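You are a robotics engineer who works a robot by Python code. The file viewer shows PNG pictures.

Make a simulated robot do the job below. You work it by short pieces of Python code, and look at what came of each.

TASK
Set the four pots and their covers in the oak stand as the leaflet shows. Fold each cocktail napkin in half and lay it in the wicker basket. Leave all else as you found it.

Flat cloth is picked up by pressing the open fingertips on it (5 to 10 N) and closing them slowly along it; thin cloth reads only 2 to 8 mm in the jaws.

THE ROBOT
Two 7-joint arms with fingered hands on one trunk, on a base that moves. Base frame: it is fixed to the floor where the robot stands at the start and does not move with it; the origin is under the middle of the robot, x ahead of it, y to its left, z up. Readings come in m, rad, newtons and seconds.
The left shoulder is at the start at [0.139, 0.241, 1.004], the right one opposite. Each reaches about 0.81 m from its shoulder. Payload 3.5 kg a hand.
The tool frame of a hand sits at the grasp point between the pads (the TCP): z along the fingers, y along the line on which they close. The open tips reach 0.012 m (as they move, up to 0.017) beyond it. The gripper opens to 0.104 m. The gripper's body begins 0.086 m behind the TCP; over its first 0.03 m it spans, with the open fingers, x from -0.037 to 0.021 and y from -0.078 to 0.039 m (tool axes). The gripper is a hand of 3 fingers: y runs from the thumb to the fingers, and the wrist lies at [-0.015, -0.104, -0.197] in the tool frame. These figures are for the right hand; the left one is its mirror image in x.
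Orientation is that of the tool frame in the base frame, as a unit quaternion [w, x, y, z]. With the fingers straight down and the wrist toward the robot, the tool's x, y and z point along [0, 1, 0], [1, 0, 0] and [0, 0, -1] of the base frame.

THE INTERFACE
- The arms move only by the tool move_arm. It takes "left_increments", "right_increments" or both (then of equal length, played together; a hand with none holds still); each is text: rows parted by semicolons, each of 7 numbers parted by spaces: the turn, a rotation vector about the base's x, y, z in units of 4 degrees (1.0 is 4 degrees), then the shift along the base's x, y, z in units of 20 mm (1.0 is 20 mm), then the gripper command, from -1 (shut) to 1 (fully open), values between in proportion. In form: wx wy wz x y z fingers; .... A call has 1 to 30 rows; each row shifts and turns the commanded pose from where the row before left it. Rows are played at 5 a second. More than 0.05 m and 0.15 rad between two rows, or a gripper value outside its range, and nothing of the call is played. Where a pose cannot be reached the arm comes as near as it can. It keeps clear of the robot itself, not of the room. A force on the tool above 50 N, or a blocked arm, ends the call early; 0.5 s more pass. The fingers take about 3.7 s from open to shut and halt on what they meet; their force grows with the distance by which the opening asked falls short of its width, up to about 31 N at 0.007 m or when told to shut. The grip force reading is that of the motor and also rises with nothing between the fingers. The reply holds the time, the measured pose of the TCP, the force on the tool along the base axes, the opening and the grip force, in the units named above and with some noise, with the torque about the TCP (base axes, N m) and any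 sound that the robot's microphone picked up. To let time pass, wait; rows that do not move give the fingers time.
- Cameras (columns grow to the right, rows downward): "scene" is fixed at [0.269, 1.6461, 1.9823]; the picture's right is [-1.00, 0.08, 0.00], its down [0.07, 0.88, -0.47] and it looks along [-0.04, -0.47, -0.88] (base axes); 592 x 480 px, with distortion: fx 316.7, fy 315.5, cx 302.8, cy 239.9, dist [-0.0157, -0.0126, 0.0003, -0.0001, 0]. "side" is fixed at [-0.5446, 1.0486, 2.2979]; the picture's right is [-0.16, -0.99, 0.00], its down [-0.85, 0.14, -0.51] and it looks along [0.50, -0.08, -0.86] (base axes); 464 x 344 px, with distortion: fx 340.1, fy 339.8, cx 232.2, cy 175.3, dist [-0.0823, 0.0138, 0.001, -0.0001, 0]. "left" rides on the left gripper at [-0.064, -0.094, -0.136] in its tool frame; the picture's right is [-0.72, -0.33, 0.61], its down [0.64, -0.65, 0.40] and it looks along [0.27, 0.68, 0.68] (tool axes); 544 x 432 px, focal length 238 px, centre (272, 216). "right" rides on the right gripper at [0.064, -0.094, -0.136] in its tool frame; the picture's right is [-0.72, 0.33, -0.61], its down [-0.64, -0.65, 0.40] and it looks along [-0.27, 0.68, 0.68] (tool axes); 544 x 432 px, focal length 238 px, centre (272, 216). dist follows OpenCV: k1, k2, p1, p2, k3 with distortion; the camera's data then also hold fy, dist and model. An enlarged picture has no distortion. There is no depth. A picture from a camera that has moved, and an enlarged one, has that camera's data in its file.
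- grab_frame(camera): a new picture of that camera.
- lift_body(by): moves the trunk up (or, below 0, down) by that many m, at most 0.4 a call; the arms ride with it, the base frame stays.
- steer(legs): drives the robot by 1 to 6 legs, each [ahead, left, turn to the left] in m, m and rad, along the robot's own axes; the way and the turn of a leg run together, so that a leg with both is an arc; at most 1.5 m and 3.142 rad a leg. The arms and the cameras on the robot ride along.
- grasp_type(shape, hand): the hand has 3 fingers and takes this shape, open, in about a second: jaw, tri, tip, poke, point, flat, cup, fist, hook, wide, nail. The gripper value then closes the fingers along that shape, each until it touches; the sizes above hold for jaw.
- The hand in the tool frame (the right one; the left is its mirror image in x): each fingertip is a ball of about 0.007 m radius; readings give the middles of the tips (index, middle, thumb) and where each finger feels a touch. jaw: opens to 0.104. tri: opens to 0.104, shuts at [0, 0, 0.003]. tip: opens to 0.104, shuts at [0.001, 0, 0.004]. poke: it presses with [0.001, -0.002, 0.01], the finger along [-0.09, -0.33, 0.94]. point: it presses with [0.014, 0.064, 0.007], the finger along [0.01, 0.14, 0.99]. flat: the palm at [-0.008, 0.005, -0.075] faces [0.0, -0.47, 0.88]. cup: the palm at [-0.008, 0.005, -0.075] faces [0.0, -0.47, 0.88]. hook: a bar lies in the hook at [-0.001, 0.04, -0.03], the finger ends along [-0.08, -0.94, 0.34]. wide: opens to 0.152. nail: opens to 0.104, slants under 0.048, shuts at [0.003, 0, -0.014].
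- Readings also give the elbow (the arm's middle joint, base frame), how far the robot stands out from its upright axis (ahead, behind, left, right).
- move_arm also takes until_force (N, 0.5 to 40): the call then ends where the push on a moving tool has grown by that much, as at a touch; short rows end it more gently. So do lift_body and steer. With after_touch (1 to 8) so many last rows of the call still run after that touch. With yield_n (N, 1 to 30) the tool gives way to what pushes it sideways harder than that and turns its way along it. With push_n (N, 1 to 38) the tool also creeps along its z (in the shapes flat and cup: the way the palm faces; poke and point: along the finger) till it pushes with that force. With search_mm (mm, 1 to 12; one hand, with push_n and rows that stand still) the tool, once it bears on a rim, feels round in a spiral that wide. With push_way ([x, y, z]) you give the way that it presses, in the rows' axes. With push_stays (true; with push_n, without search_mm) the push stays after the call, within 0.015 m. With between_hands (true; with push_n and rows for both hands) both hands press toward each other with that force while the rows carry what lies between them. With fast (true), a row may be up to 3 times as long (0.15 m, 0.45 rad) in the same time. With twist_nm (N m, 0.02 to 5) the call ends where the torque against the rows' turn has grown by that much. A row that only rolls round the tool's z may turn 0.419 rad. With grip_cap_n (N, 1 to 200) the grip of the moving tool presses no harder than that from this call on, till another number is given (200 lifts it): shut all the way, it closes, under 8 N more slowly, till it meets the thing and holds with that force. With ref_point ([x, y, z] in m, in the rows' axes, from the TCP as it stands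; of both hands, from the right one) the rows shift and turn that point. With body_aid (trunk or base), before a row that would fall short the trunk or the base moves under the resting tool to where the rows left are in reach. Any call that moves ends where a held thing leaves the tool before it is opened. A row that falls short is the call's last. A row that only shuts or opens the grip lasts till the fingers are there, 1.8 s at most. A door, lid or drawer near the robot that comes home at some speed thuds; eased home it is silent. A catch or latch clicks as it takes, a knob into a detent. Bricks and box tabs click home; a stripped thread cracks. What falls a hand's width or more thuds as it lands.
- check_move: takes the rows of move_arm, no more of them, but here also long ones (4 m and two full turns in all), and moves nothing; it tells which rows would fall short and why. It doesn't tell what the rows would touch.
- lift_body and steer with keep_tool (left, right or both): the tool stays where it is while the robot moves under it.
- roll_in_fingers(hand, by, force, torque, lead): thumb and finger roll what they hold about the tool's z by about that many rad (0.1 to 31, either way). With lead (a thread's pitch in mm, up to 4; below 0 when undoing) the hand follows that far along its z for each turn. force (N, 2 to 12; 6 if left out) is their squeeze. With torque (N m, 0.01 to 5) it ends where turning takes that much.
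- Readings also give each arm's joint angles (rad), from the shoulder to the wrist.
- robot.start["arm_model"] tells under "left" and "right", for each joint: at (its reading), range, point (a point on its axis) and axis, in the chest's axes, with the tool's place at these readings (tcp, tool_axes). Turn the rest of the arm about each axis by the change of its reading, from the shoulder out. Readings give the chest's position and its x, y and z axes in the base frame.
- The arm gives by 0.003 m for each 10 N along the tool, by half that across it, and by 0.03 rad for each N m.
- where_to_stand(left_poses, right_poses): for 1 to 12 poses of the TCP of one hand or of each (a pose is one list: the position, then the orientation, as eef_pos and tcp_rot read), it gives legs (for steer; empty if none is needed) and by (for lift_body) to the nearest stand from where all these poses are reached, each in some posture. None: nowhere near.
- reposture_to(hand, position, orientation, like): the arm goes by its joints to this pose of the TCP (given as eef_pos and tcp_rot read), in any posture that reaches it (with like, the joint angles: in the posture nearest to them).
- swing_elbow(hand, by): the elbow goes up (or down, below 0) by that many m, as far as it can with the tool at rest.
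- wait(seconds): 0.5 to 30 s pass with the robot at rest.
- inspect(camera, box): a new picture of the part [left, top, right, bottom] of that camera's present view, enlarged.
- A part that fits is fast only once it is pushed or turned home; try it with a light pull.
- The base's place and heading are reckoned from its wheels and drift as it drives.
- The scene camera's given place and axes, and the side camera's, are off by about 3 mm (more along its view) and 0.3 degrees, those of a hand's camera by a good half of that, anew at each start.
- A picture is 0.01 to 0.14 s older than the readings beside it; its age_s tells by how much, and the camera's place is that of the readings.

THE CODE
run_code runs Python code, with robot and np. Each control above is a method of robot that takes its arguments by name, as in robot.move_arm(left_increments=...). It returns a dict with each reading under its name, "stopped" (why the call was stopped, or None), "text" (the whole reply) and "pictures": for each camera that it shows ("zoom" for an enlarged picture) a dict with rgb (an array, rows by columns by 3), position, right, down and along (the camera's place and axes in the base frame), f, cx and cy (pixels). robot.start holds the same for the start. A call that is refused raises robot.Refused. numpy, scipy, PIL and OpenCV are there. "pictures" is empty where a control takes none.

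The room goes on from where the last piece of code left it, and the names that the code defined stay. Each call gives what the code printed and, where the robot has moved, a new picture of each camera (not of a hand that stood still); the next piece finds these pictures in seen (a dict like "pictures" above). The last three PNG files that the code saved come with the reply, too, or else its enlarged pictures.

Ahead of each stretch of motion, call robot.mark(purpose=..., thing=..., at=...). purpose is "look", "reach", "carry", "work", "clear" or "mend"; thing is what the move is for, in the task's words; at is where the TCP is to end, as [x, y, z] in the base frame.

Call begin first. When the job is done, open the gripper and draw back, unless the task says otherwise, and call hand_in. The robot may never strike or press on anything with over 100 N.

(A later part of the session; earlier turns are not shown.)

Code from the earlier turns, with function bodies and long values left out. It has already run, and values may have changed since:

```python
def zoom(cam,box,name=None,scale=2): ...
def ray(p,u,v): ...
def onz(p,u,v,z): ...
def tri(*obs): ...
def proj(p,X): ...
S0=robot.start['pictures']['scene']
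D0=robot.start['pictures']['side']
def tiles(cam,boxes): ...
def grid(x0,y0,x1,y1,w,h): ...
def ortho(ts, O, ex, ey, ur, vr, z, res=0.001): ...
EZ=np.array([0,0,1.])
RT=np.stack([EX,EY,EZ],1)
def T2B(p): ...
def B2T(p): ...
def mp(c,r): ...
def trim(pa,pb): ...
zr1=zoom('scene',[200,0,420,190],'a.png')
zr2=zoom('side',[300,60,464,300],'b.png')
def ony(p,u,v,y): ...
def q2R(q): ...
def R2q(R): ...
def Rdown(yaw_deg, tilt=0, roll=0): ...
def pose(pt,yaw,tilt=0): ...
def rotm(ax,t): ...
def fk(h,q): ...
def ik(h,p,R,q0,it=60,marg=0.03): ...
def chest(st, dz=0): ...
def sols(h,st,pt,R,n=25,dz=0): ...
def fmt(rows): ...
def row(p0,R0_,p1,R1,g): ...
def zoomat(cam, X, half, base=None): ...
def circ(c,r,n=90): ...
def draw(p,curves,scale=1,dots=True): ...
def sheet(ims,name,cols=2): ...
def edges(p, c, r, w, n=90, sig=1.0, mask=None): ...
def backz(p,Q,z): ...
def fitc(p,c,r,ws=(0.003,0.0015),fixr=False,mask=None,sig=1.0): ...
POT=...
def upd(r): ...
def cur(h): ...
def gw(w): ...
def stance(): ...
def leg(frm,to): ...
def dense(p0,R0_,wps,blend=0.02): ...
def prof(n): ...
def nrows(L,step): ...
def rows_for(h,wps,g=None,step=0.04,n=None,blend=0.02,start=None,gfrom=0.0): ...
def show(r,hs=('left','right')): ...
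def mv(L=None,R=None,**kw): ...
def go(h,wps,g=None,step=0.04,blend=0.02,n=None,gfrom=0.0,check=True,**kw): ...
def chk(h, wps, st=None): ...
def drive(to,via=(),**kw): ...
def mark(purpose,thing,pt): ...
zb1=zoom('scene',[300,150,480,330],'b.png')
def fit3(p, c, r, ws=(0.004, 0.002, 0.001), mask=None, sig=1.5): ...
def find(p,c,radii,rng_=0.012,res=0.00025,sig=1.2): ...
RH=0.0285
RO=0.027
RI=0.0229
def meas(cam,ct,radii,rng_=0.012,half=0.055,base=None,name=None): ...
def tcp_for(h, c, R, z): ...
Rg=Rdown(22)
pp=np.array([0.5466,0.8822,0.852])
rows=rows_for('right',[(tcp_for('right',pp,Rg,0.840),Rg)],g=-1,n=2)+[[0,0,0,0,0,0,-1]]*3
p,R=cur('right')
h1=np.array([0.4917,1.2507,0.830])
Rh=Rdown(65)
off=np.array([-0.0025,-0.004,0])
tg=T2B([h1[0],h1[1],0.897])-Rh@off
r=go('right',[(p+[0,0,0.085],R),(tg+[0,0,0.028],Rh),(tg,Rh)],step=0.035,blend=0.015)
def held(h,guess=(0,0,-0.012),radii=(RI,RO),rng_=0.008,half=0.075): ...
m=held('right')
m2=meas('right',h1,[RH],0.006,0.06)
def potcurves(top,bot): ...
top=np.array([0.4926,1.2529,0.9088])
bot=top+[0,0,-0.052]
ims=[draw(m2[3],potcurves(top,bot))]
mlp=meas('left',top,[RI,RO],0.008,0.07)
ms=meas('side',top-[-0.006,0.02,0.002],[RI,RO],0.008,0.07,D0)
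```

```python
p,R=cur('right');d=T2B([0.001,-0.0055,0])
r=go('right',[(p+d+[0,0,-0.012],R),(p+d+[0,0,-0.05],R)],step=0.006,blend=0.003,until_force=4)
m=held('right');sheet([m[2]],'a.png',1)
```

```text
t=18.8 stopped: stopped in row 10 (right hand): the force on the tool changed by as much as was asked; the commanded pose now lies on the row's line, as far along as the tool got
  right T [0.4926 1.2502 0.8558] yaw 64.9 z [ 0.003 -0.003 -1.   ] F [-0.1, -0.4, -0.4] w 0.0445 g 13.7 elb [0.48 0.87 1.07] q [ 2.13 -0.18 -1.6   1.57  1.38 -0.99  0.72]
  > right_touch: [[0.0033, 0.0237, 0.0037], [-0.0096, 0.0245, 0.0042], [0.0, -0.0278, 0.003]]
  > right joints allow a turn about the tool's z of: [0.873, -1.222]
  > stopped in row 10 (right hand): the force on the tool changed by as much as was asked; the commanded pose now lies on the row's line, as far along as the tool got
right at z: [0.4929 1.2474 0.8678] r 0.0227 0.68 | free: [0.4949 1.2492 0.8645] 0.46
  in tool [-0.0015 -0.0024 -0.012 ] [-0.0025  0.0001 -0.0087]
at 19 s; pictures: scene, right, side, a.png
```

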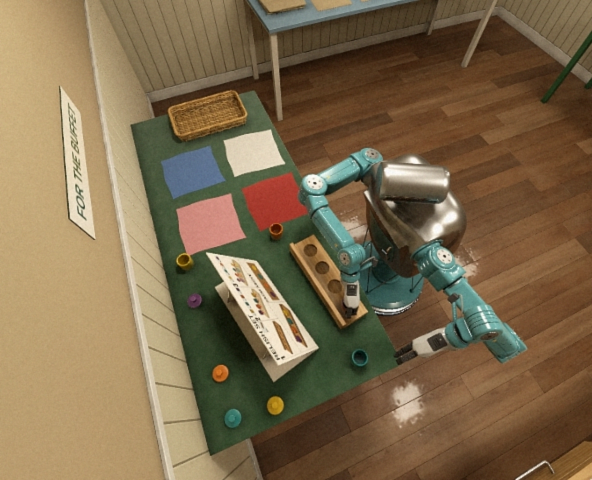

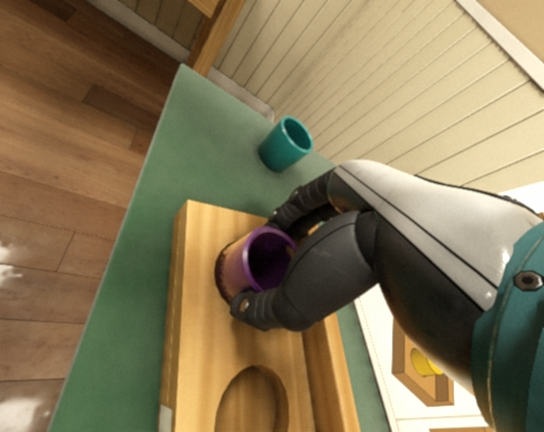

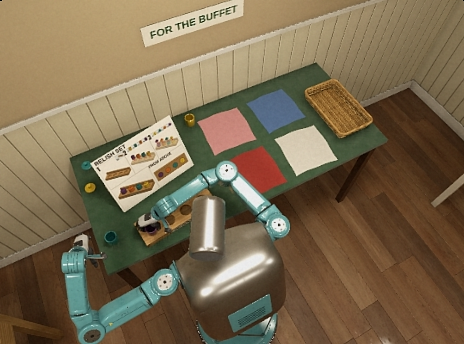

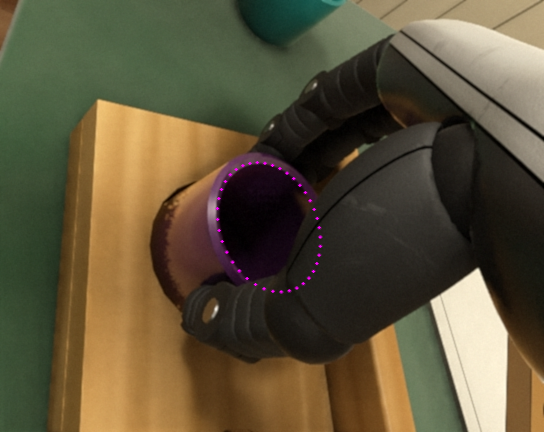

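```python
p,R=cur('right')
mark('clear','purple pot',B2T(p)+[0,0,0.05])
r=mv(R=[[0,0,0,0,0,0,gw(0.068)]])
po=np.array([0.621,0.841,0.852]);Rg=Rdown(30)
mark('reach','orange pot',[po[0],po[1],0.84])
r=go('right',[(p+[0,0,0.065],R),(tcp_for('right',po,Rg,0.925),Rg),(tcp_for('right',po,Rg,0.888),Rg)],g=gw(0.078),gfrom=0.2,step=0.035,blend=0.015)
m=meas('right',po,[RI,RO],0.015,0.06);ms=meas('scene',POT['orange'],[RI,RO],0.02,0.07,S0)
ml=meas('left',[0.4955,1.2463,0.868],[RI,RO],0.006,0.06)
sheet([m[2],ms[2],ml[2]],'a.png',3)
```

```text
t=19.9 stopped: None
  right T [0.4928 1.2502 0.8558] yaw 64.9 z [ 0.002 -0.005 -1.   ] F [-0.3, 0.3, -0.7] w 0.0683 g 0.1 elb [0.48 0.87 1.07] q [ 2.13 -0.18 -1.6   1.57  1.38 -0.99  0.72]
  > right joints allow a turn about the tool's z of: [0.873, -1.222]
t=23.8 stopped: None
  right T [0.6197 0.8425 0.8875] yaw 30.5 z [ 0.001  0.007 -1.   ] F [0.3, 0.0, -0.5] w 0.0789 g 0.1 elb [0.37 0.55 1.05] q [ 2.15  0.99 -1.58  2.02  1.45 -1.12  0.55]
  > right joints allow a turn about the tool's z of: [2.967, -3.142]
right at z: [0.6181 0.8411 0.852 ] r 0.0229 0.93 | free: [0.6183 0.8411 0.8517] 0.92
scene at z: [0.6286 0.8225 0.8452] r 0.023 0.83 | free: [0.6292 0.8251 0.8499] 0.81
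left at z: [0.4955 1.2462 0.868 ] r 0.0229 0.96 | free: [0.4957 1.2461 0.8677] 0.96
at 24 s; pictures: scene, right, side, a.png
```

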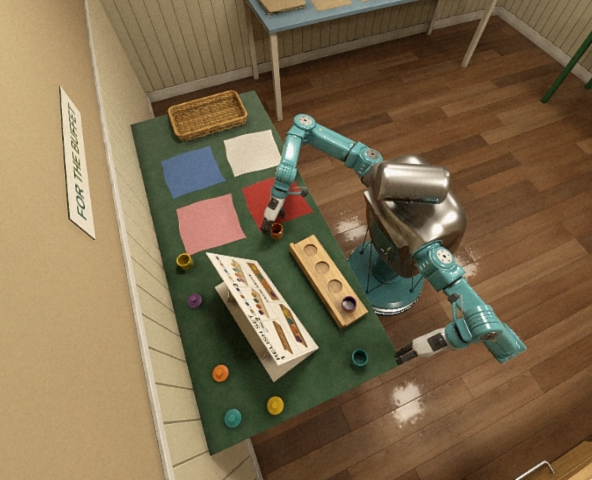

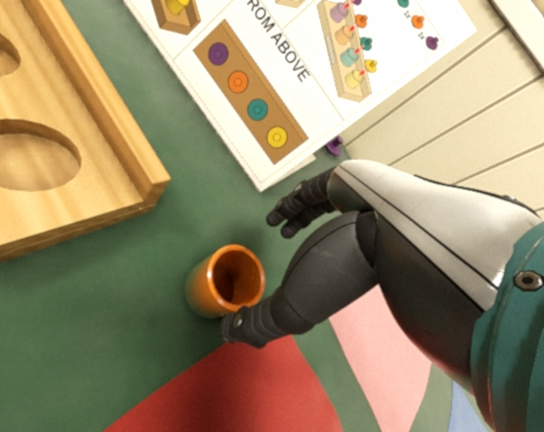

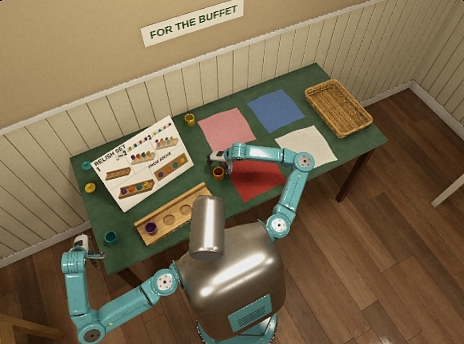

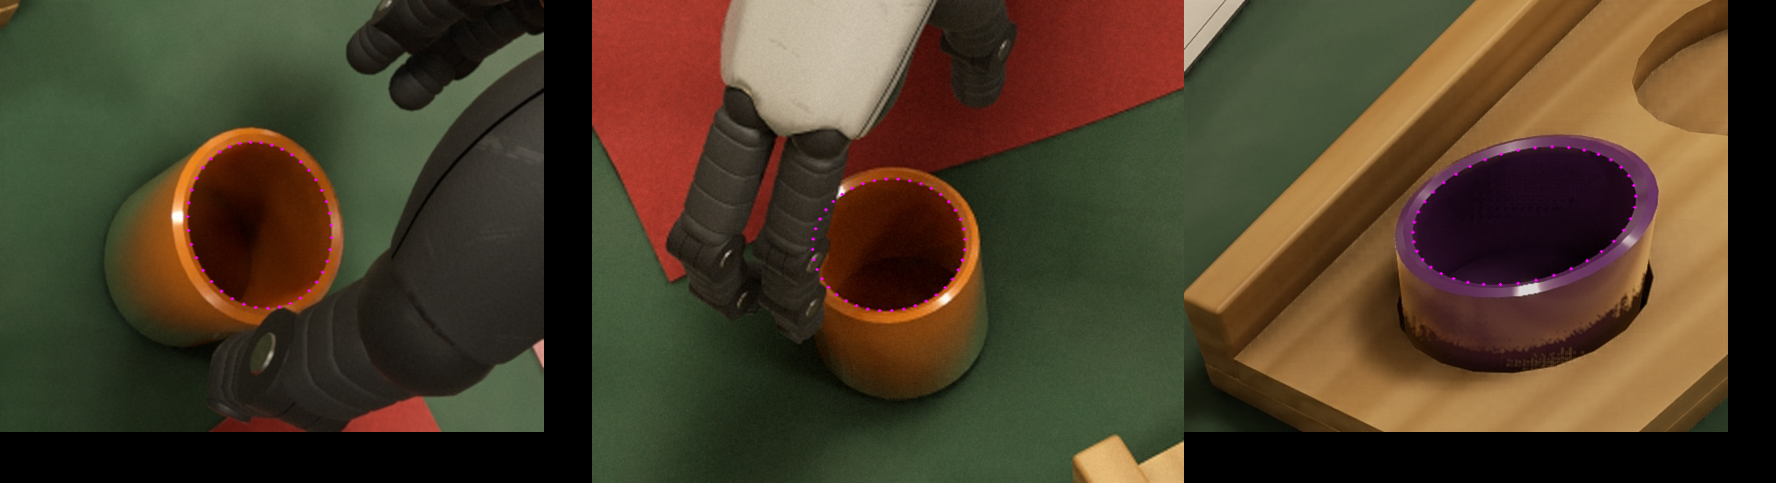

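```python
OFFP={'right':np.array([-0.002,-0.0022,0]),'left':np.array([0.002,-0.001,0])}
def at(h,c,R,z,off=None): return T2B([c[0],c[1],z])-R@(OFFP[h] if off is None else off)
po=m[0];p,R=cur('right')
rows=rows_for('right',[(at('right',po,R,0.840),R)],step=0.016)+[[0,0,0,0,0,0,-1]]*2
r=mv(R=rows,grip_cap_n=14)
assert 0.04<r['right_gripper_width']<0.056
h2=np.array([0.5053,1.1578,0.830]);p,R=cur('right')
mark('carry','orange pot',[h2[0],h2[1],0.856])
r=go('right',[(p+[0,0,0.085],R),(at('right',h2,Rh,0.925),Rh),(at('right',h2,Rh,0.897),Rh)],step=0.035,blend=0.015)
m=held('right');m2=meas('right',h2,[RH],0.006,0.06);sheet([m[2],m2[2]],'a.png',2)
print('offset',m2[0]-m[0])
```

```text
t=27.1 stopped: None
  right T [0.6186 0.8441 0.8403] yaw 30.5 z [ 0.001  0.007 -1.   ] F [-0.2, 0.3, -0.2] w 0.0452 g 14.0 elb [0.37 0.55 1.03] q [ 2.05  1.   -1.61  2.06  1.32 -1.04  0.6 ]
  > right_touch: [[0.0046, 0.0231, 0.0039], [-0.0111, 0.0222, 0.0039], [-0.0002, -0.028, 0.0031]]
  > right joints allow a turn about the tool's z of: [2.967, -3.142]
t=30.8 stopped: None
  right T [0.5048 1.1611 0.8967] yaw 64.8 z [-0.003 -0.003 -1.   ] F [0.1, -0.2, -1.2] w 0.0445 g 14.0 elb [0.48 0.78 1.09] q [ 2.18  0.12 -1.53  1.82  1.48 -1.04  0.66]
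  > right_touch: [[0.0053, 0.0224, 0.004], [-0.0105, 0.023, 0.0044], [-0.0014, -0.0289, 0.0036]]
  > right joints allow a turn about the tool's z of: [1.745, -1.745]
right at z: [0.5054 1.1565 0.9087] r 0.0228 0.67 | free: [0.507  1.1581 0.9061] 0.64
  in tool [-0.0024 -0.0039 -0.012 ] [-0.0033 -0.0018 -0.0094]
right at z: [0.5045 1.1582 0.83  ] r 0.0283 0.66 | free: [0.5052 1.1586 0.8285] 0.64
offset [-0.0009  0.0016 -0.0787]
at 31 s; pictures: scene, right, side, a.png
```

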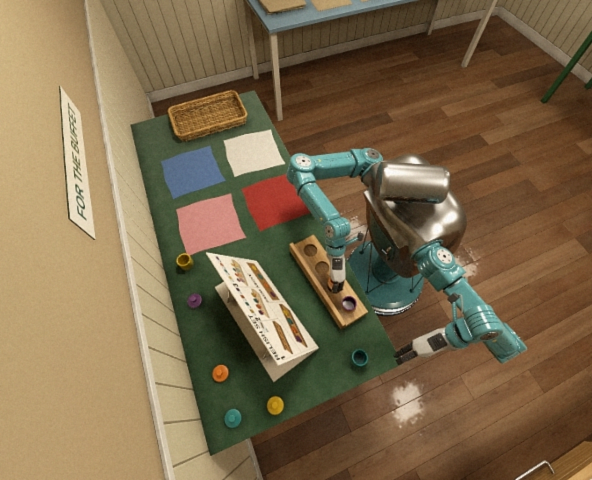

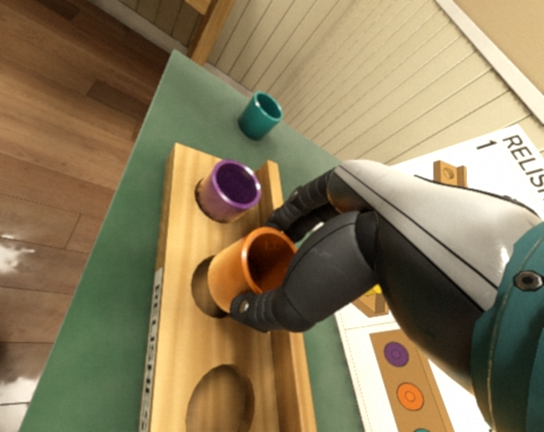

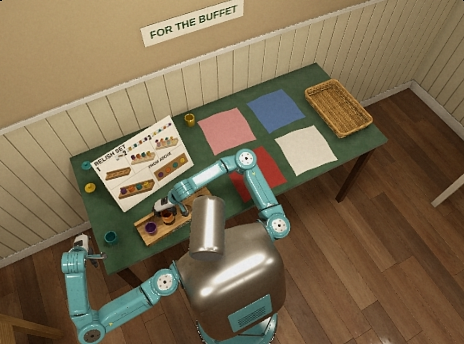

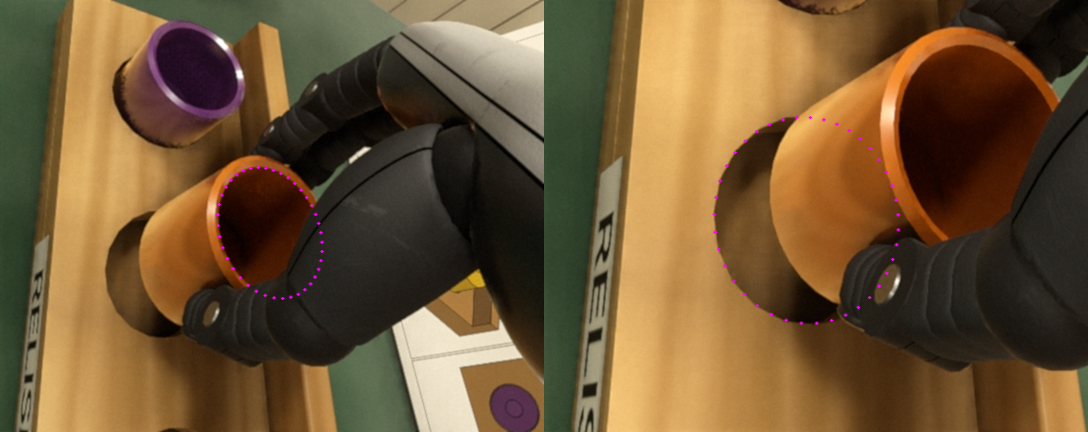

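```python
p,R=cur('right');d=T2B([-0.001,0.0012,0])
r=go('right',[(p+d+[0,0,-0.012],R),(p+d+[0,0,-0.047],R)],step=0.006,blend=0.003,until_force=4)
```

```text
t=33.6 stopped: stopped in row 11 (right hand): the force on the tool changed by as much as was asked; the commanded pose now lies on the row's line, as far along as the tool got
  right T [0.5041 1.1625 0.856 ] yaw 64.8 z [-0.002  0.001 -1.   ] F [-0.4, -0.5, 0.6] w 0.0445 g 14.0 elb [0.49 0.78 1.06] q [ 2.11  0.12 -1.59  1.86  1.35 -1.    0.72]
  > right_touch: [[0.0048, 0.0228, 0.0045], [-0.0117, 0.0232, 0.004], [-0.0009, -0.0284, 0.0025]]
  > right joints allow a turn about the tool's z of: [1.745, -1.92]
  > stopped in row 11 (right hand): the force on the tool changed by as much as was asked; the commanded pose now lies on the row's line, as far along as the tool got
at 34 s; pictures: scene, right, side
```

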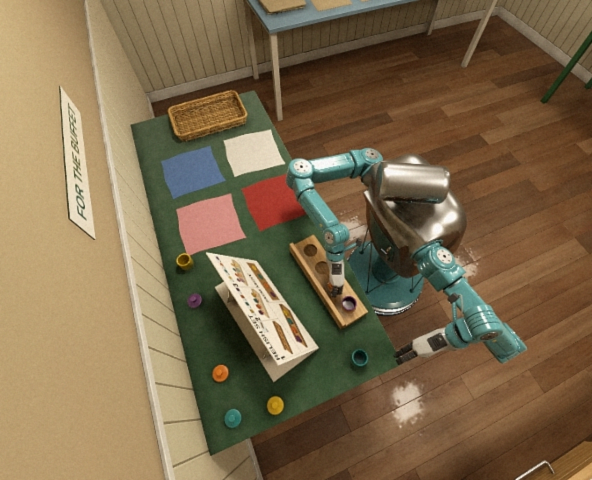

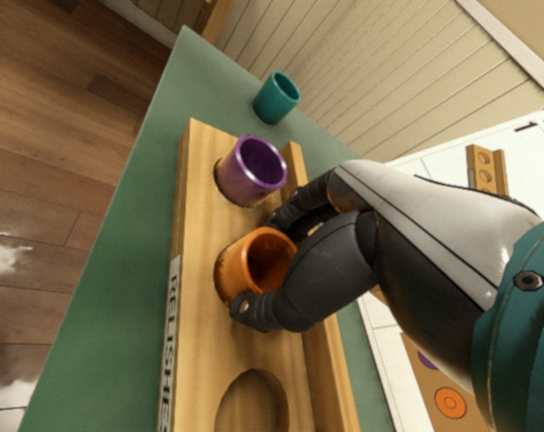

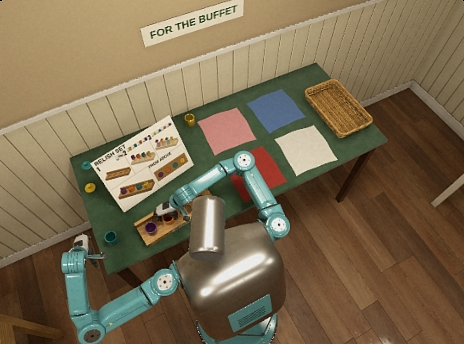

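```python
sA=stance();print(sA)
trueA=(sA[0]+0.006,sA[1]-0.019,sA[2])
def torobot(P,st):
    d=B2T(P)-[st[0],st[1],0];return rotm(EZ,-np.radians(st[2]))@d
for zz in (0.78,):
    print('A scene',[torobot(onz(zb1,c/2,r_/2,zz),trueA)[:2].round(3).tolist() for c,r_ in [(450,225),(462,290),(470,380),(485,460),(520,540),(570,610),(620,660),(660,683),(700,680),(745,660)]])
    print('start side',[onz(zr2,c/2,r_/2,zz)[:2].round(3).tolist() for c,r_ in [(665,345),(645,395),(642,420),(660,450),(700,485),(750,506),(800,500)]])
    print('start scene',[onz(zr1,c/2,r_/2,zz)[:2].round(3).tolist() for c,r_ in [(487,290),(700,590),(760,570),(785,535),(790,470)]])
print('chest top edge',[torobot(onz(zb1,c/2,r_/2,1.0),trueA).round(3).tolist() for c,r_ in [(450,225),(637,527)]])
for st in [(0.15,0.72,65),(0.16,0.72,80),(0.13,0.75,45)]:
    print(st)
    print(chk('right',[([0.62,0.90,1.0],Rdown(60)),([0.8,0.74,0.97],Rdown(30)),([1.016,0.807,0.89],Rdown(35)),([1.016,0.807,0.84],Rdown(35)),([1.016,0.80,0.92],Rdown(35)),([0.75,0.78,0.93],Rdown(50)),([0.534,0.959,0.92],Rdown(97)),([0.534,0.959,0.856],Rdown(97))],st))
    print(chk('right',[([0.62,0.90,1.0],Rdown(60)),([0.8,0.74,0.97],Rdown(30)),([1.0,0.83,0.90],Rdown(55)),([1.024,0.975,0.87],Rdown(58)),([1.024,0.975,0.825],Rdown(58)),([1.0,0.83,0.90],Rdown(55)),([0.75,0.78,0.93],Rdown(50)),([0.534,0.959,0.95],Rdown(80)),([0.5,1.228,0.92],Rdown(80)),([0.5,1.228,0.89],Rdown(80))],st))
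```

```text
[ 0.0551  1.0364 -1.0119]
A scene [[0.112, -0.257], [0.135, -0.191], [0.171, -0.107], [0.195, -0.035], [0.203, 0.04], [0.196, 0.109], [0.181, 0.16], [0.162, 0.188], [0.133, 0.197], [0.092, 0.196]]
start side [[0.191, 0.13], [0.098, 0.206], [0.051, 0.229], [-0.009, 0.22], [-0.082, 0.177], [-0.131, 0.108], [-0.134, 0.02]]
start scene [[0.207, -0.322], [0.002, 0.242], [-0.068, 0.216], [-0.105, 0.161], [-0.126, 0.05]]
chest top edge [[0.223, -0.124, 1.0], [0.222, 0.139, 1.0]]
(0.15, 0.72, 65)
right hand would fall short: row 1, 2, 3, 7, 8 (row 1: joint 4 at its end (1 is at the shoulder); short by 0.268 m and 0.646 rad; the last pose is in reach with the trunk moved by 0.15 m; with body_aid the robot looks for a place from which the rows are in reach)
right hand would fall short: row 1, 2, 3, 8, 9 (row 1: joint 4 at its end (1 is at the shoulder); short by 0.268 m and 0.646 rad; another posture of the arm reaches the last pose; with body_aid the robot looks for a place from which the rows are in reach)
(0.16, 0.72, 80)
right hand would fall short: row 1, 2, 3, 4, 5, 6, 7, 8 (row 1: joint 4 at its end (1 is at the shoulder); short by 0.414 m and 1.03 rad; the last pose is in reach with the trunk moved by 0.2 m; with body_aid the robot looks for a place from which the rows are in reach)
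right hand would fall short: row 1, 2, 3, 4, 5, 6, 7, 8, 9 (row 1: joint 4 at its end (1 is at the shoulder); short by 0.414 m and 1.03 rad; another posture of the arm reaches the last pose; with body_aid the robot looks for a place from which the rows are in reach)
(0.13, 0.75, 45)
every row is in reach
right hand would fall short: row 4, 5, 6 (row 4: the arm is stretched; short by 0.085 m and 0.035 rad; another posture of the arm reaches the last pose; with body_aid the robot looks for a place from which the rows are in reach)
at 34 s; pictures: scene, side
```

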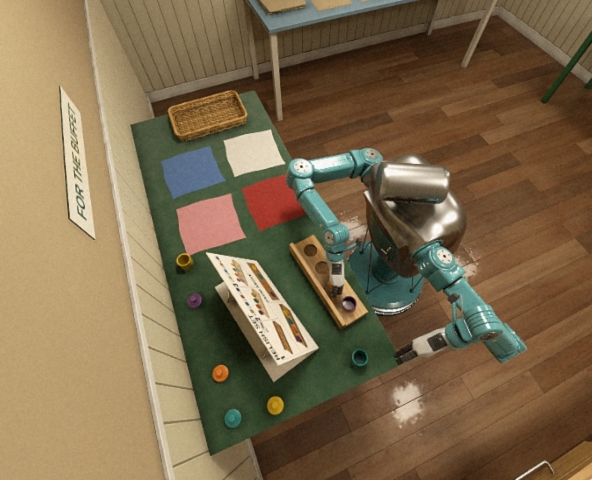

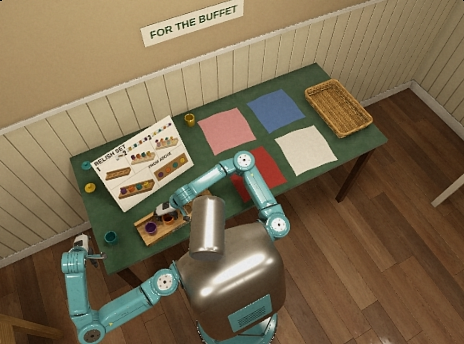

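```python
def rob(st,x,y,z,yaw,tilt=0):
    return (np.array([st[0],st[1],0])+rotm(EZ,np.radians(st[2]))@np.array([x,y,z]),Rdown(st[2]+yaw,tilt))
def wr(h,pt,R): return np.array(pt)+RT.T@R@np.array([-0.015 if h=='right' else 0.015,-0.1045,-0.1973])
def shd(h,st): return np.array([st[0],st[1],0])+rotm(EZ,np.radians(st[2]))@np.array([0.138,-0.2405 if h=='right' else 0.2405,1.004])
def dists(h,st,wps): return [round(float(np.linalg.norm(wr(h,p,R)-shd(h,st))),3) for p,R in wps]
for st in [(0.16,0.72,55),(0.15,0.74,50),(0.15,0.70,55),(0.16,0.75,60)]:
    w=[rob(st,0.47,0.1,0.93,60),rob(st,0.48,-0.33,0.99,5),([0.82,0.78,0.97],Rdown(45)),([1.016,0.807,0.89],Rdown(35)),([1.016,0.807,0.84],Rdown(35)),([1.016,0.80,0.92],Rdown(35)),([0.75,0.80,0.93],Rdown(80)),([0.62,0.88,0.93],Rdown(115)),([0.534,0.959,0.92],Rdown(127)),([0.534,0.959,0.856],Rdown(127)),([0.534,0.959,0.92],Rdown(127)),([0.62,0.88,0.93],Rdown(115)),([0.75,0.80,0.93],Rdown(80)),
       ([0.98,0.85,0.89],Rdown(55)),([1.024,0.975,0.87],Rdown(55)),([1.024,0.975,0.825],Rdown(55)),([0.98,0.85,0.89],Rdown(55)),([0.75,0.80,0.93],Rdown(80)),([0.62,0.9,0.94],Rdown(110)),([0.55,1.05,0.94],Rdown(100)),([0.5,1.228,0.92],Rdown(90)),([0.5,1.228,0.89],Rdown(90))]
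    print(st,dists('right',st,w));print('  ',chk('right',w,st))
```

```text
(0.16, 0.72, 55) [0.4, 0.322, 0.36, 0.511, 0.506, 0.516, 0.334, 0.288, 0.28, 0.261, 0.28, 0.288, 0.334, 0.507, 0.575, 0.572, 0.507, 0.334, 0.291, 0.323, 0.45, 0.443]
   every row is in reach
(0.15, 0.74, 50) [0.4, 0.322, 0.372, 0.525, 0.519, 0.53, 0.346, 0.3, 0.291, 0.273, 0.291, 0.3, 0.346, 0.52, 0.588, 0.585, 0.52, 0.346, 0.304, 0.332, 0.456, 0.45]
   right hand would fall short: row 15 (row 15: the arm is stretched; short by 0.007 m and 0.0 rad; another posture of the arm reaches the last pose; with body_aid the robot looks for a place from which the rows are in reach)
(0.15, 0.7, 55) [0.4, 0.322, 0.369, 0.523, 0.517, 0.528, 0.344, 0.303, 0.3, 0.282, 0.3, 0.303, 0.344, 0.519, 0.591, 0.588, 0.519, 0.344, 0.307, 0.343, 0.471, 0.465]
   right hand would fall short: row 15, 16 (row 15: the arm is stretched; short by 0.01 m and 0.0 rad; another posture of the arm reaches the last pose; with body_aid the robot looks for a place from which the rows are in reach)
(0.16, 0.75, 60) [0.4, 0.322, 0.363, 0.509, 0.503, 0.515, 0.337, 0.274, 0.246, 0.224, 0.246, 0.274, 0.337, 0.502, 0.558, 0.555, 0.502, 0.337, 0.274, 0.281, 0.399, 0.391]
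   right hand would fall short: row 10, 11 (row 10: joint 4 at its end (1 is at the shoulder); short by 0.039 m and 0.0 rad; another posture of the arm reaches the last pose; with body_aid the robot looks for a place from which the rows are in reach)
at 34 s; pictures: scene, side
```

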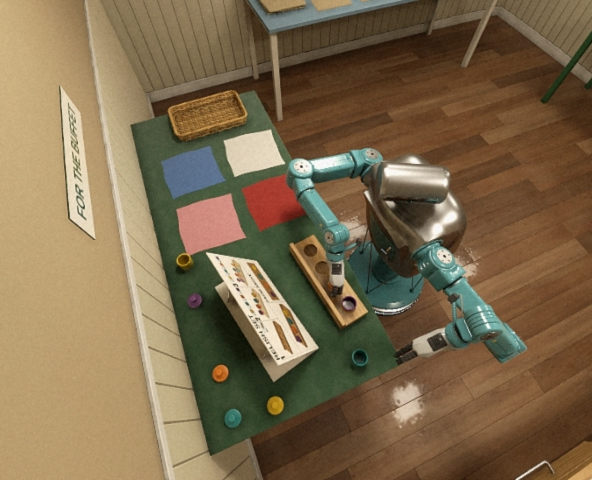

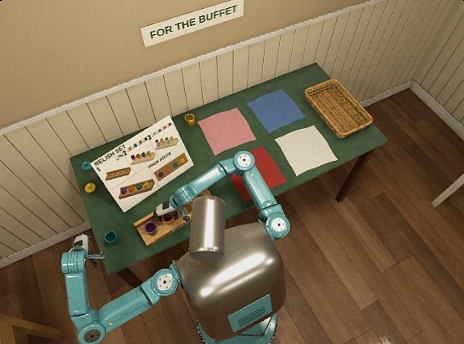

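```python
def go2(wl,wr_,gl=None,gr=None,step=0.035,blend=0.015,gfl=0.0,gfr=0.0,n=None,check=True,**kw):
    if n is None: n=max(len(rows_for('left',wl,step=step,blend=blend)),len(rows_for('right',wr_,step=step,blend=blend)))
    L=rows_for('left',wl,gl,n=n,blend=blend,gfrom=gfl);R=rows_for('right',wr_,gr,n=n,blend=blend,gfrom=gfr)
    if check:
        t=robot.check_move(left_increments=fmt(L),right_increments=fmt(R))['text']
        if not t.startswith('every row'): print('NOT RUN:',t);return None
    return mv(L=L,R=R,**kw)
p,R=cur('right')
mark('clear','orange pot',B2T(p)+[0,0,0.05])
r=mv(R=[[0,0,0,0,0,0,gw(0.068)]])
pt_=np.array([0.5475,1.4257,0.852]);Rg=Rdown(-25)
mark('reach','teal pot',[pt_[0],pt_[1],0.84])
e=rob(stance(),0.48,-0.33,0.99,5)
r=go2([(at('left',pt_,Rg,0.94),Rg),(at('left',pt_,Rg,0.888),Rg)],[(p+[0,0,0.075],R),(T2B(e[0]),e[1])],gl=gw(0.078),gr=gw(0.078),gfr=0.2)
m=meas('left',pt_,[RI,RO],0.015,0.06);ms=meas('scene',[0.5097,1.14,0.862],[RI,RO],0.01,0.07,S0)
sheet([m[2],ms[2]],'a.png',2)
```

```text
t=34.7 stopped: None
  right T [0.5041 1.1624 0.8556] yaw 64.8 z [-0.002  0.001 -1.   ] F [0.0, -0.3, -0.4] w 0.0663 g 0.2 elb [0.49 0.78 1.06] q [ 2.11  0.12 -1.59  1.86  1.35 -1.    0.72]
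  > right joints allow a turn about the tool's z of: [1.745, -1.92]
t=38.8 stopped: None
  left T [0.5475 1.4234 0.8876] yaw -25.0 z [ 0.  0. -1.] F [0.5, 0.6, 1.0] w 0.0785 g 0.1 elb [0.21 1.58 1.01] q [-0.93  1.49  1.58  2.08  1.68 -1.2   0.04]
  right T [0.5292 0.6976 0.9908] yaw 4.0 z [ 0.  0. -1.] F [0.2, -0.2, -0.2] w 0.0768 g 0.0 elb [0.26 0.5  1.05] q [ 2.43  1.38 -1.42  2.17  1.61 -1.57  0.72]
  > left joints allow a turn about the tool's z of: [2.967, -2.967]
  > right joints allow a turn about the tool's z of: [2.618, -2.618]
left at z: [0.5477 1.4253 0.852 ] r 0.0229 0.87 | free: [0.5476 1.4252 0.8521] 0.87
scene at z: [0.5099 1.1397 0.862 ] r 0.023 1.0 | free: [0.5114 1.1416 0.8683] 1.0
at 39 s; pictures: scene, right, left, side, a.png
```

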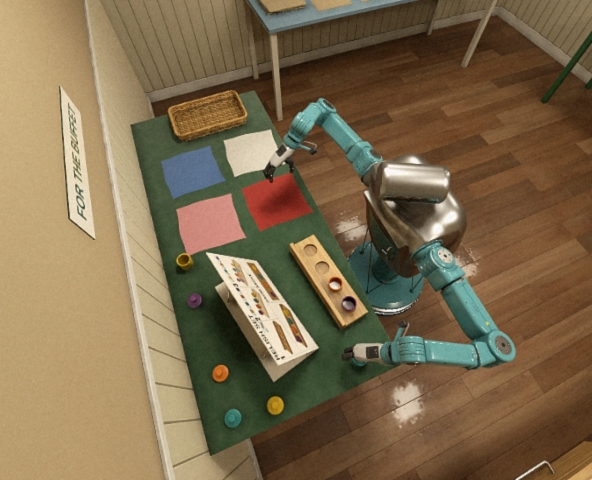

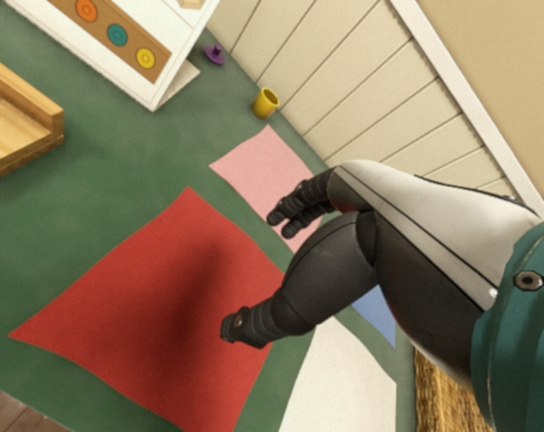

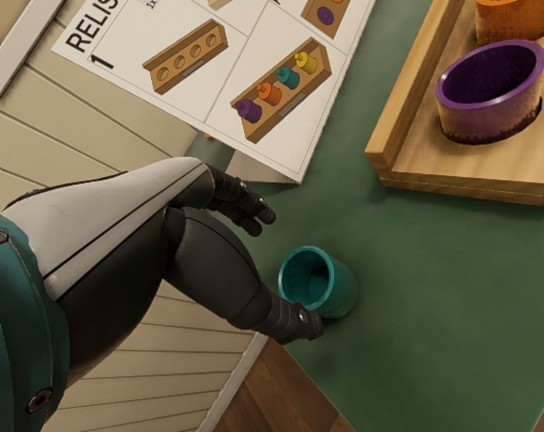

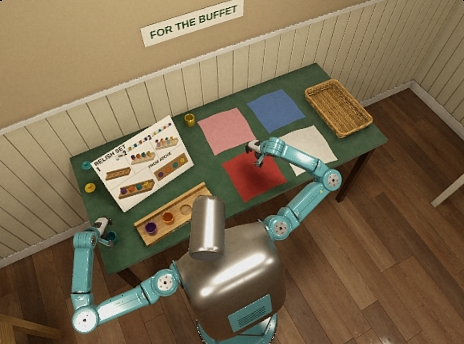

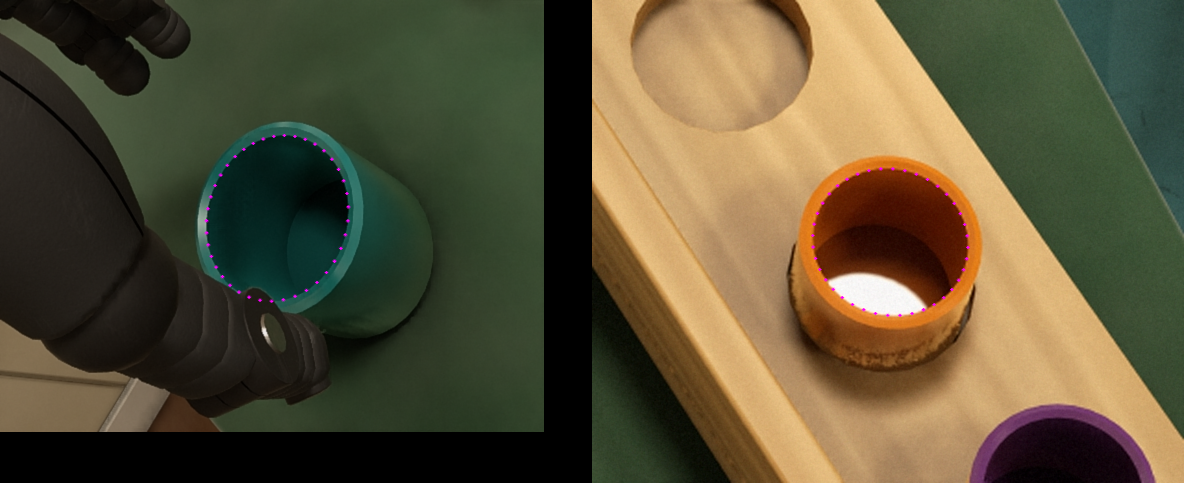

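```python
pt_=m[0];p,R=cur('left')
rows=rows_for('left',[(at('left',pt_,R,0.840),R)],step=0.016)+[[0,0,0,0,0,0,-1]]*2
r=mv(L=rows,grip_cap_n=14)
assert 0.04<r['left_gripper_width']<0.056
h3=np.array([0.518,1.0675,0.830]);p,R=cur('left');Rh=Rdown(-53)
mark('carry','teal pot',[h3[0],h3[1],0.856])
r=go('left',[(p+[0,0,0.10],R),(at('left',h3,Rh,0.94),Rh),(at('left',h3,Rh,0.897),Rh)],step=0.035,blend=0.012)
m=held('left');m2=meas('left',h3,[RH],0.006,0.06);sheet([m[2],m2[2]],'a.png',2)
print('offset',m2[0]-m[0],m2[1]-m[1])
```

```text
t=42.1 stopped: None
  left T [0.5477 1.4232 0.84  ] yaw -25.0 z [ 0.  0. -1.] F [0.3, -0.1, 0.8] w 0.0456 g 13.4 elb [0.2  1.58 0.99] q [-0.8   1.46  1.29  2.12  1.59 -1.08  0.03]
  > left_touch: [[-0.0051, 0.0235, 0.0035], [0.0099, 0.0229, 0.0035], [0.0011, -0.029, 0.0027]]
  > left joints allow a turn about the tool's z of: [3.142, -2.618]
t=45.9 stopped: None
  left T [0.5168 1.0645 0.8973] yaw -53.0 z [-0.002 -0.    -1.   ] F [0.4, 0.2, -0.6] w 0.0449 g 14.2 elb [0.43 1.43 1.12] q [-0.75  2.48  1.41  2.24  1.52 -0.95  0.78]
  > left_touch: [[-0.0048, 0.0229, 0.0042], [0.0095, 0.023, 0.0043], [0.0006, -0.0282, 0.0031]]
  > left joints allow a turn about the tool's z of: [1.047, -0.349]
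left at z: [0.5193 1.0666 0.9093] r 0.0229 0.68 | free: [0.5193 1.0666 0.9092] 0.63
  in tool [ 0.0032 -0.0002 -0.012 ] [ 0.0032 -0.0001 -0.0119]
left at z: [0.5174 1.0675 0.83  ] r 0.0284 0.69 | free: [0.5174 1.0675 0.8302] 0.62
offset [-0.0019  0.0009 -0.0793] [-0.0019  0.0009 -0.079 ]
at 46 s; pictures: scene, left, side, a.png
```

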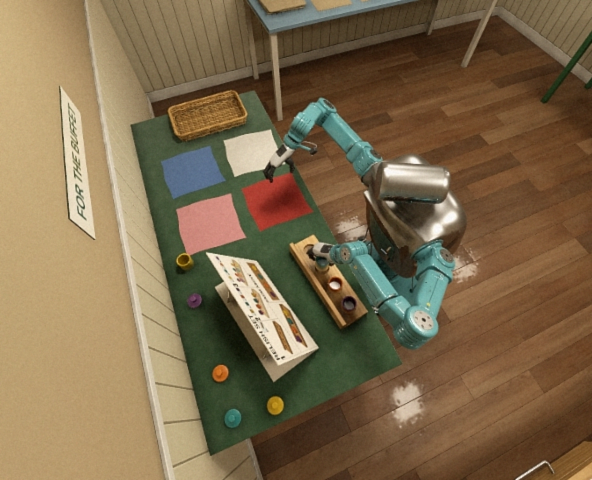

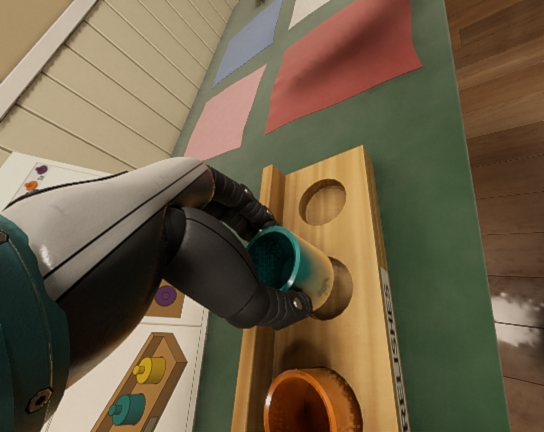

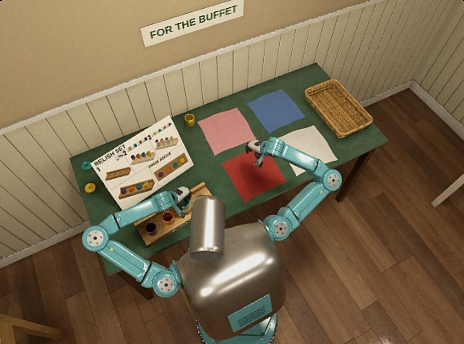

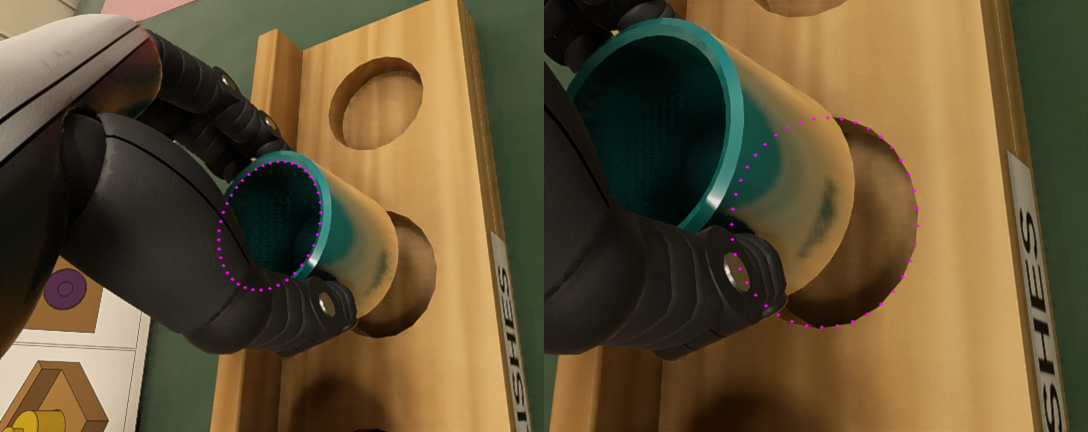

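```python
p,R=cur('left');d=T2B([-0.0019,0.0009,0])
r=go('left',[(p+d+[0,0,-0.012],R),(p+d+[0,0,-0.047],R)],step=0.006,blend=0.003,until_force=4)
```

```text
t=48.7 stopped: stopped in row 11 (left hand): the force on the tool changed by as much as was asked; the commanded pose now lies on the row's line, as far along as the tool got
  left T [0.5148 1.0657 0.8554] yaw -53.0 z [-0.002 -0.    -1.   ] F [0.6, 0.0, 1.8] w 0.0452 g 14.0 elb [0.44 1.43 1.1 ] q [-0.83  2.48  1.34  2.28  1.34 -0.91  0.86]
  > left_touch: [[-0.0055, 0.023, 0.0032], [0.0101, 0.0236, 0.0042], [0.0012, -0.0284, 0.0032]]
  > left joints allow a turn about the tool's z of: [1.047, -0.349]
  > stopped in row 11 (left hand): the force on the tool changed by as much as was asked; the commanded pose now lies on the row's line, as far along as the tool got
at 49 s; pictures: scene, left, side
```

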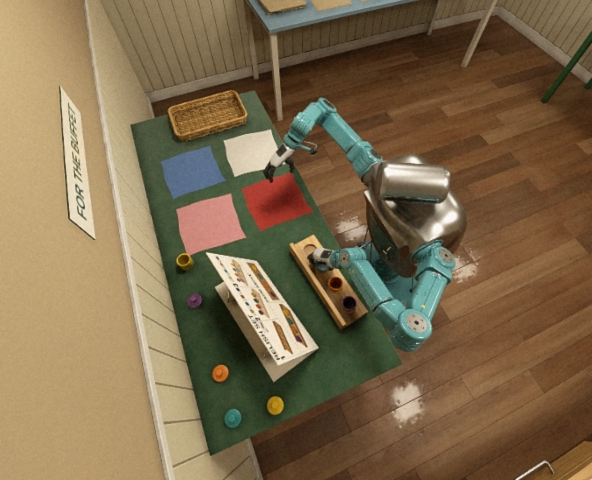

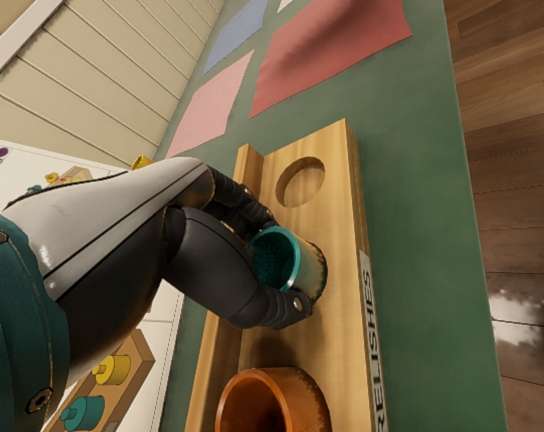

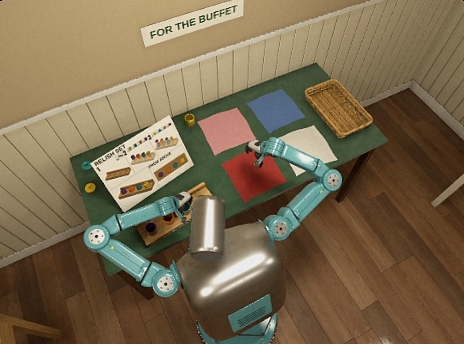

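```python
p,R=cur('left')
mark('clear','teal pot',rob(stance(),0.46,0.33,0.99,-5)[0])
r=mv(L=[[0,0,0,0,0,0,gw(0.068)]])
e=rob(stance(),0.46,0.33,0.99,-5)
r=go('left',[(p+[0,0,0.075],R),(T2B(e[0]),e[1])],step=0.035,blend=0.012)
mark('reach','yellow pot',[1.008,0.825,0.84])
r=drive((0.145,0.755,56))
```

```text
t=50.1 stopped: None
  left T [0.5148 1.0657 0.8554] yaw -53.0 z [-0.002 -0.    -1.   ] F [0.2, 0.3, 0.7] w 0.066 g 0.0 elb [0.44 1.43 1.1 ] q [-0.83  2.48  1.34  2.28  1.34 -0.91  0.86]
  > left joints allow a turn about the tool's z of: [1.047, -0.349]
t=53.2 stopped: None
  left T [0.5206 1.3587 0.9899] yaw -5.9 z [ 0.002  0.001 -1.   ] F [0.3, 0.2, -0.2] w 0.0666 g 0.1 elb [0.25 1.57 1.06] q [-0.36  1.71  1.38  2.23  1.65 -1.54  0.73]
  > left joints allow a turn about the tool's z of: [2.967, -2.443]
t=56.2 stopped: None
  left T [0.1186 1.3153 0.9896] yaw 52.3 z [ 0.     0.004 -1.   ] F [0.3, 0.2, 0.7] w 0.0666 g 0.1 elb [-0.2   1.2   1.06] q [-0.36  1.71  1.38  2.24  1.65 -1.54  0.73]
  right T [0.6847 0.9748 0.9903] yaw 62.3 z [ 0.  0. -1.] F [0.2, -0.2, -0.8] w 0.0768 g 0.0 elb [0.71 0.64 1.05] q [ 2.46  1.38 -1.45  2.17  1.61 -1.56  0.72]
stance [ 0.1465  0.7484 57.2666] [-0.1025, 0.7557, 1.329] [-0.0727, 0.8733, 1.0108] [0.55, 0.24, 0.6, 0.6]
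at 56 s; pictures: scene, right, left, side
```

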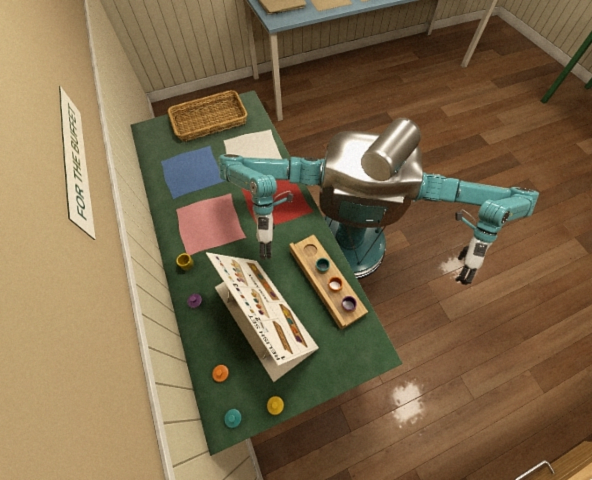

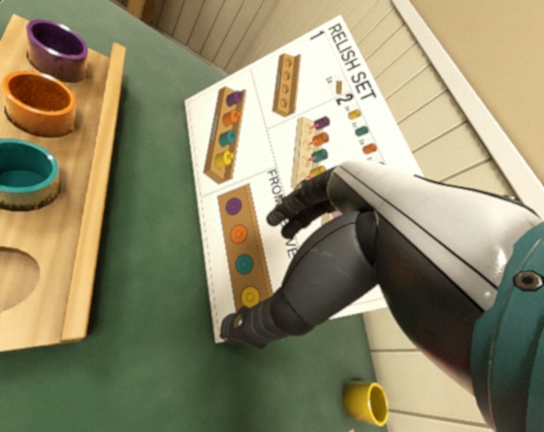

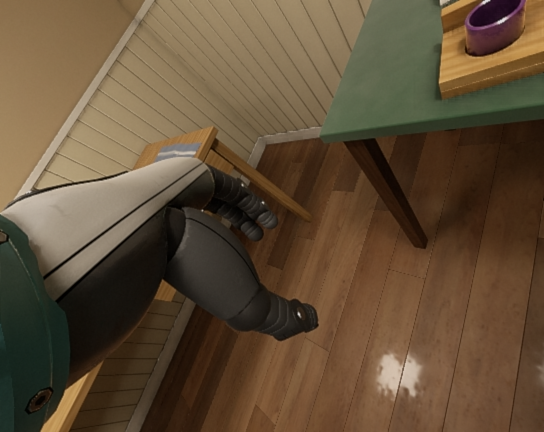

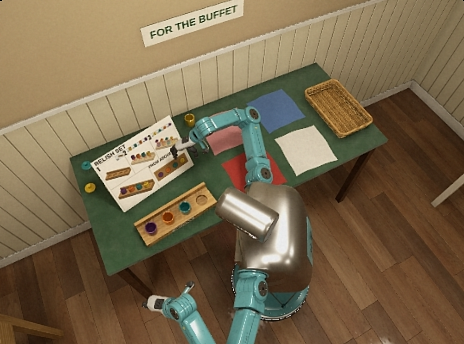

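```python
W={}
for n,c,rad in [('p1',[0.498,1.229,0.868],[RI,RO]),('p2',[0.51,1.14,0.868],[RI,RO]),('p3',[0.522,1.05,0.868],[RI,RO]),('h4',[0.534,0.961,0.830],[RH]),('ypot',[1.015,0.812,0.852],[RI,RO])]:
    W[n]=meas('scene',c,rad,0.012,0.07,S0)[0]
O={};ims=[]
for n,rad in [('p1',[RI,RO]),('p2',[RI,RO]),('ypot',[RI,RO])]:
    m=meas('right',W[n]+[-0.008,0.02,0],rad,0.025,0.07);O[n]=m[0];ims.append(m[2]);print(n,O[n]-W[n])
sheet(ims,'a.png',3)
ims=[]
for n,c in [('ycov',[0.868,1.428]),('tcov',[1.007,1.41])]:
    for cam,base in(('scene',S0),('side',D0)):
        m=meas(cam,c+[0.811],[0.027],0.01,0.05,base);m2=meas(cam,c+[0.831],[0.0095],0.01,0.05,base)
        ims.append(draw(m[3],[(circ(T2B(m[0]),0.027,40),(255,0,255)),(circ(T2B(m2[0]),0.0095,20),(255,0,0))]))
sheet(ims,'b.png',2)
```

```text
scene at z: [0.4994 1.2298 0.868 ] r 0.0229 1.0 | free: [0.4994 1.2298 0.8678] 1.0
scene at z: [0.5115 1.1413 0.868 ] r 0.0229 1.0 | free: [0.5111 1.1408 0.8663] 1.0
scene at z: [0.5228 1.0527 0.868 ] r 0.0228 1.0 | free: [0.5222 1.0517 0.8654] 1.0
scene at z: [0.5346 0.9624 0.83  ] r 0.0284 1.0 | free: [0.5335 0.96   0.8247] 1.0
scene at z: [1.0135 0.8146 0.852 ] r 0.0228 1.0 | free: [1.0141 0.8129 0.849 ] 1.0
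right at z: [0.4871 1.2457 0.868 ] r 0.0228 1.0 | free: [0.4867 1.2471 0.8669] 1.0
p1 [-0.0124  0.016   0.    ]
right at z: [0.4997 1.1573 0.868 ] r 0.0228 0.92 | free: [0.4993 1.1583 0.867 ] 0.9
p2 [-0.0119  0.016   0.    ]
right at z: [1.0055 0.8339 0.852 ] r 0.0228 0.99 | free: [1.0072 0.8336 0.8509] 0.94
ypot [-0.0079  0.0193  0.    ]
scene at z: [0.8667 1.4314 0.811 ] r 0.0269 1.0 | free: [0.867  1.4313 0.8068] 1.0
scene at z: [0.8667 1.4316 0.831 ] r 0.0094 0.94 | free: [0.8677 1.4311 0.8167] 0.82
side at z: [0.8681 1.4263 0.811 ] r 0.0269 0.83 | free: [0.873  1.4275 0.8041] 0.79
side at z: [0.8687 1.4264 0.831 ] r 0.0096 0.78 | free: [0.857  1.4235 0.8474] 0.77
scene at z: [1.0069 1.4129 0.811 ] r 0.0269 0.81 | free: [1.008  1.4126 0.8049] 0.79
scene at z: [1.0071 1.4129 0.831 ] r 0.0091 0.86 | free: [1.0173 1.4102 0.7779] 0.87
side at z: [1.0087 1.407  0.811 ] r 0.0268 0.89 | free: [1.0178 1.4088 0.7995] 0.81
side at z: [1.0094 1.4072 0.831 ] r 0.0098 0.88 | free: [0.9678 1.3988 0.8825] 0.86
at 56 s; pictures: a.png, b.png
```

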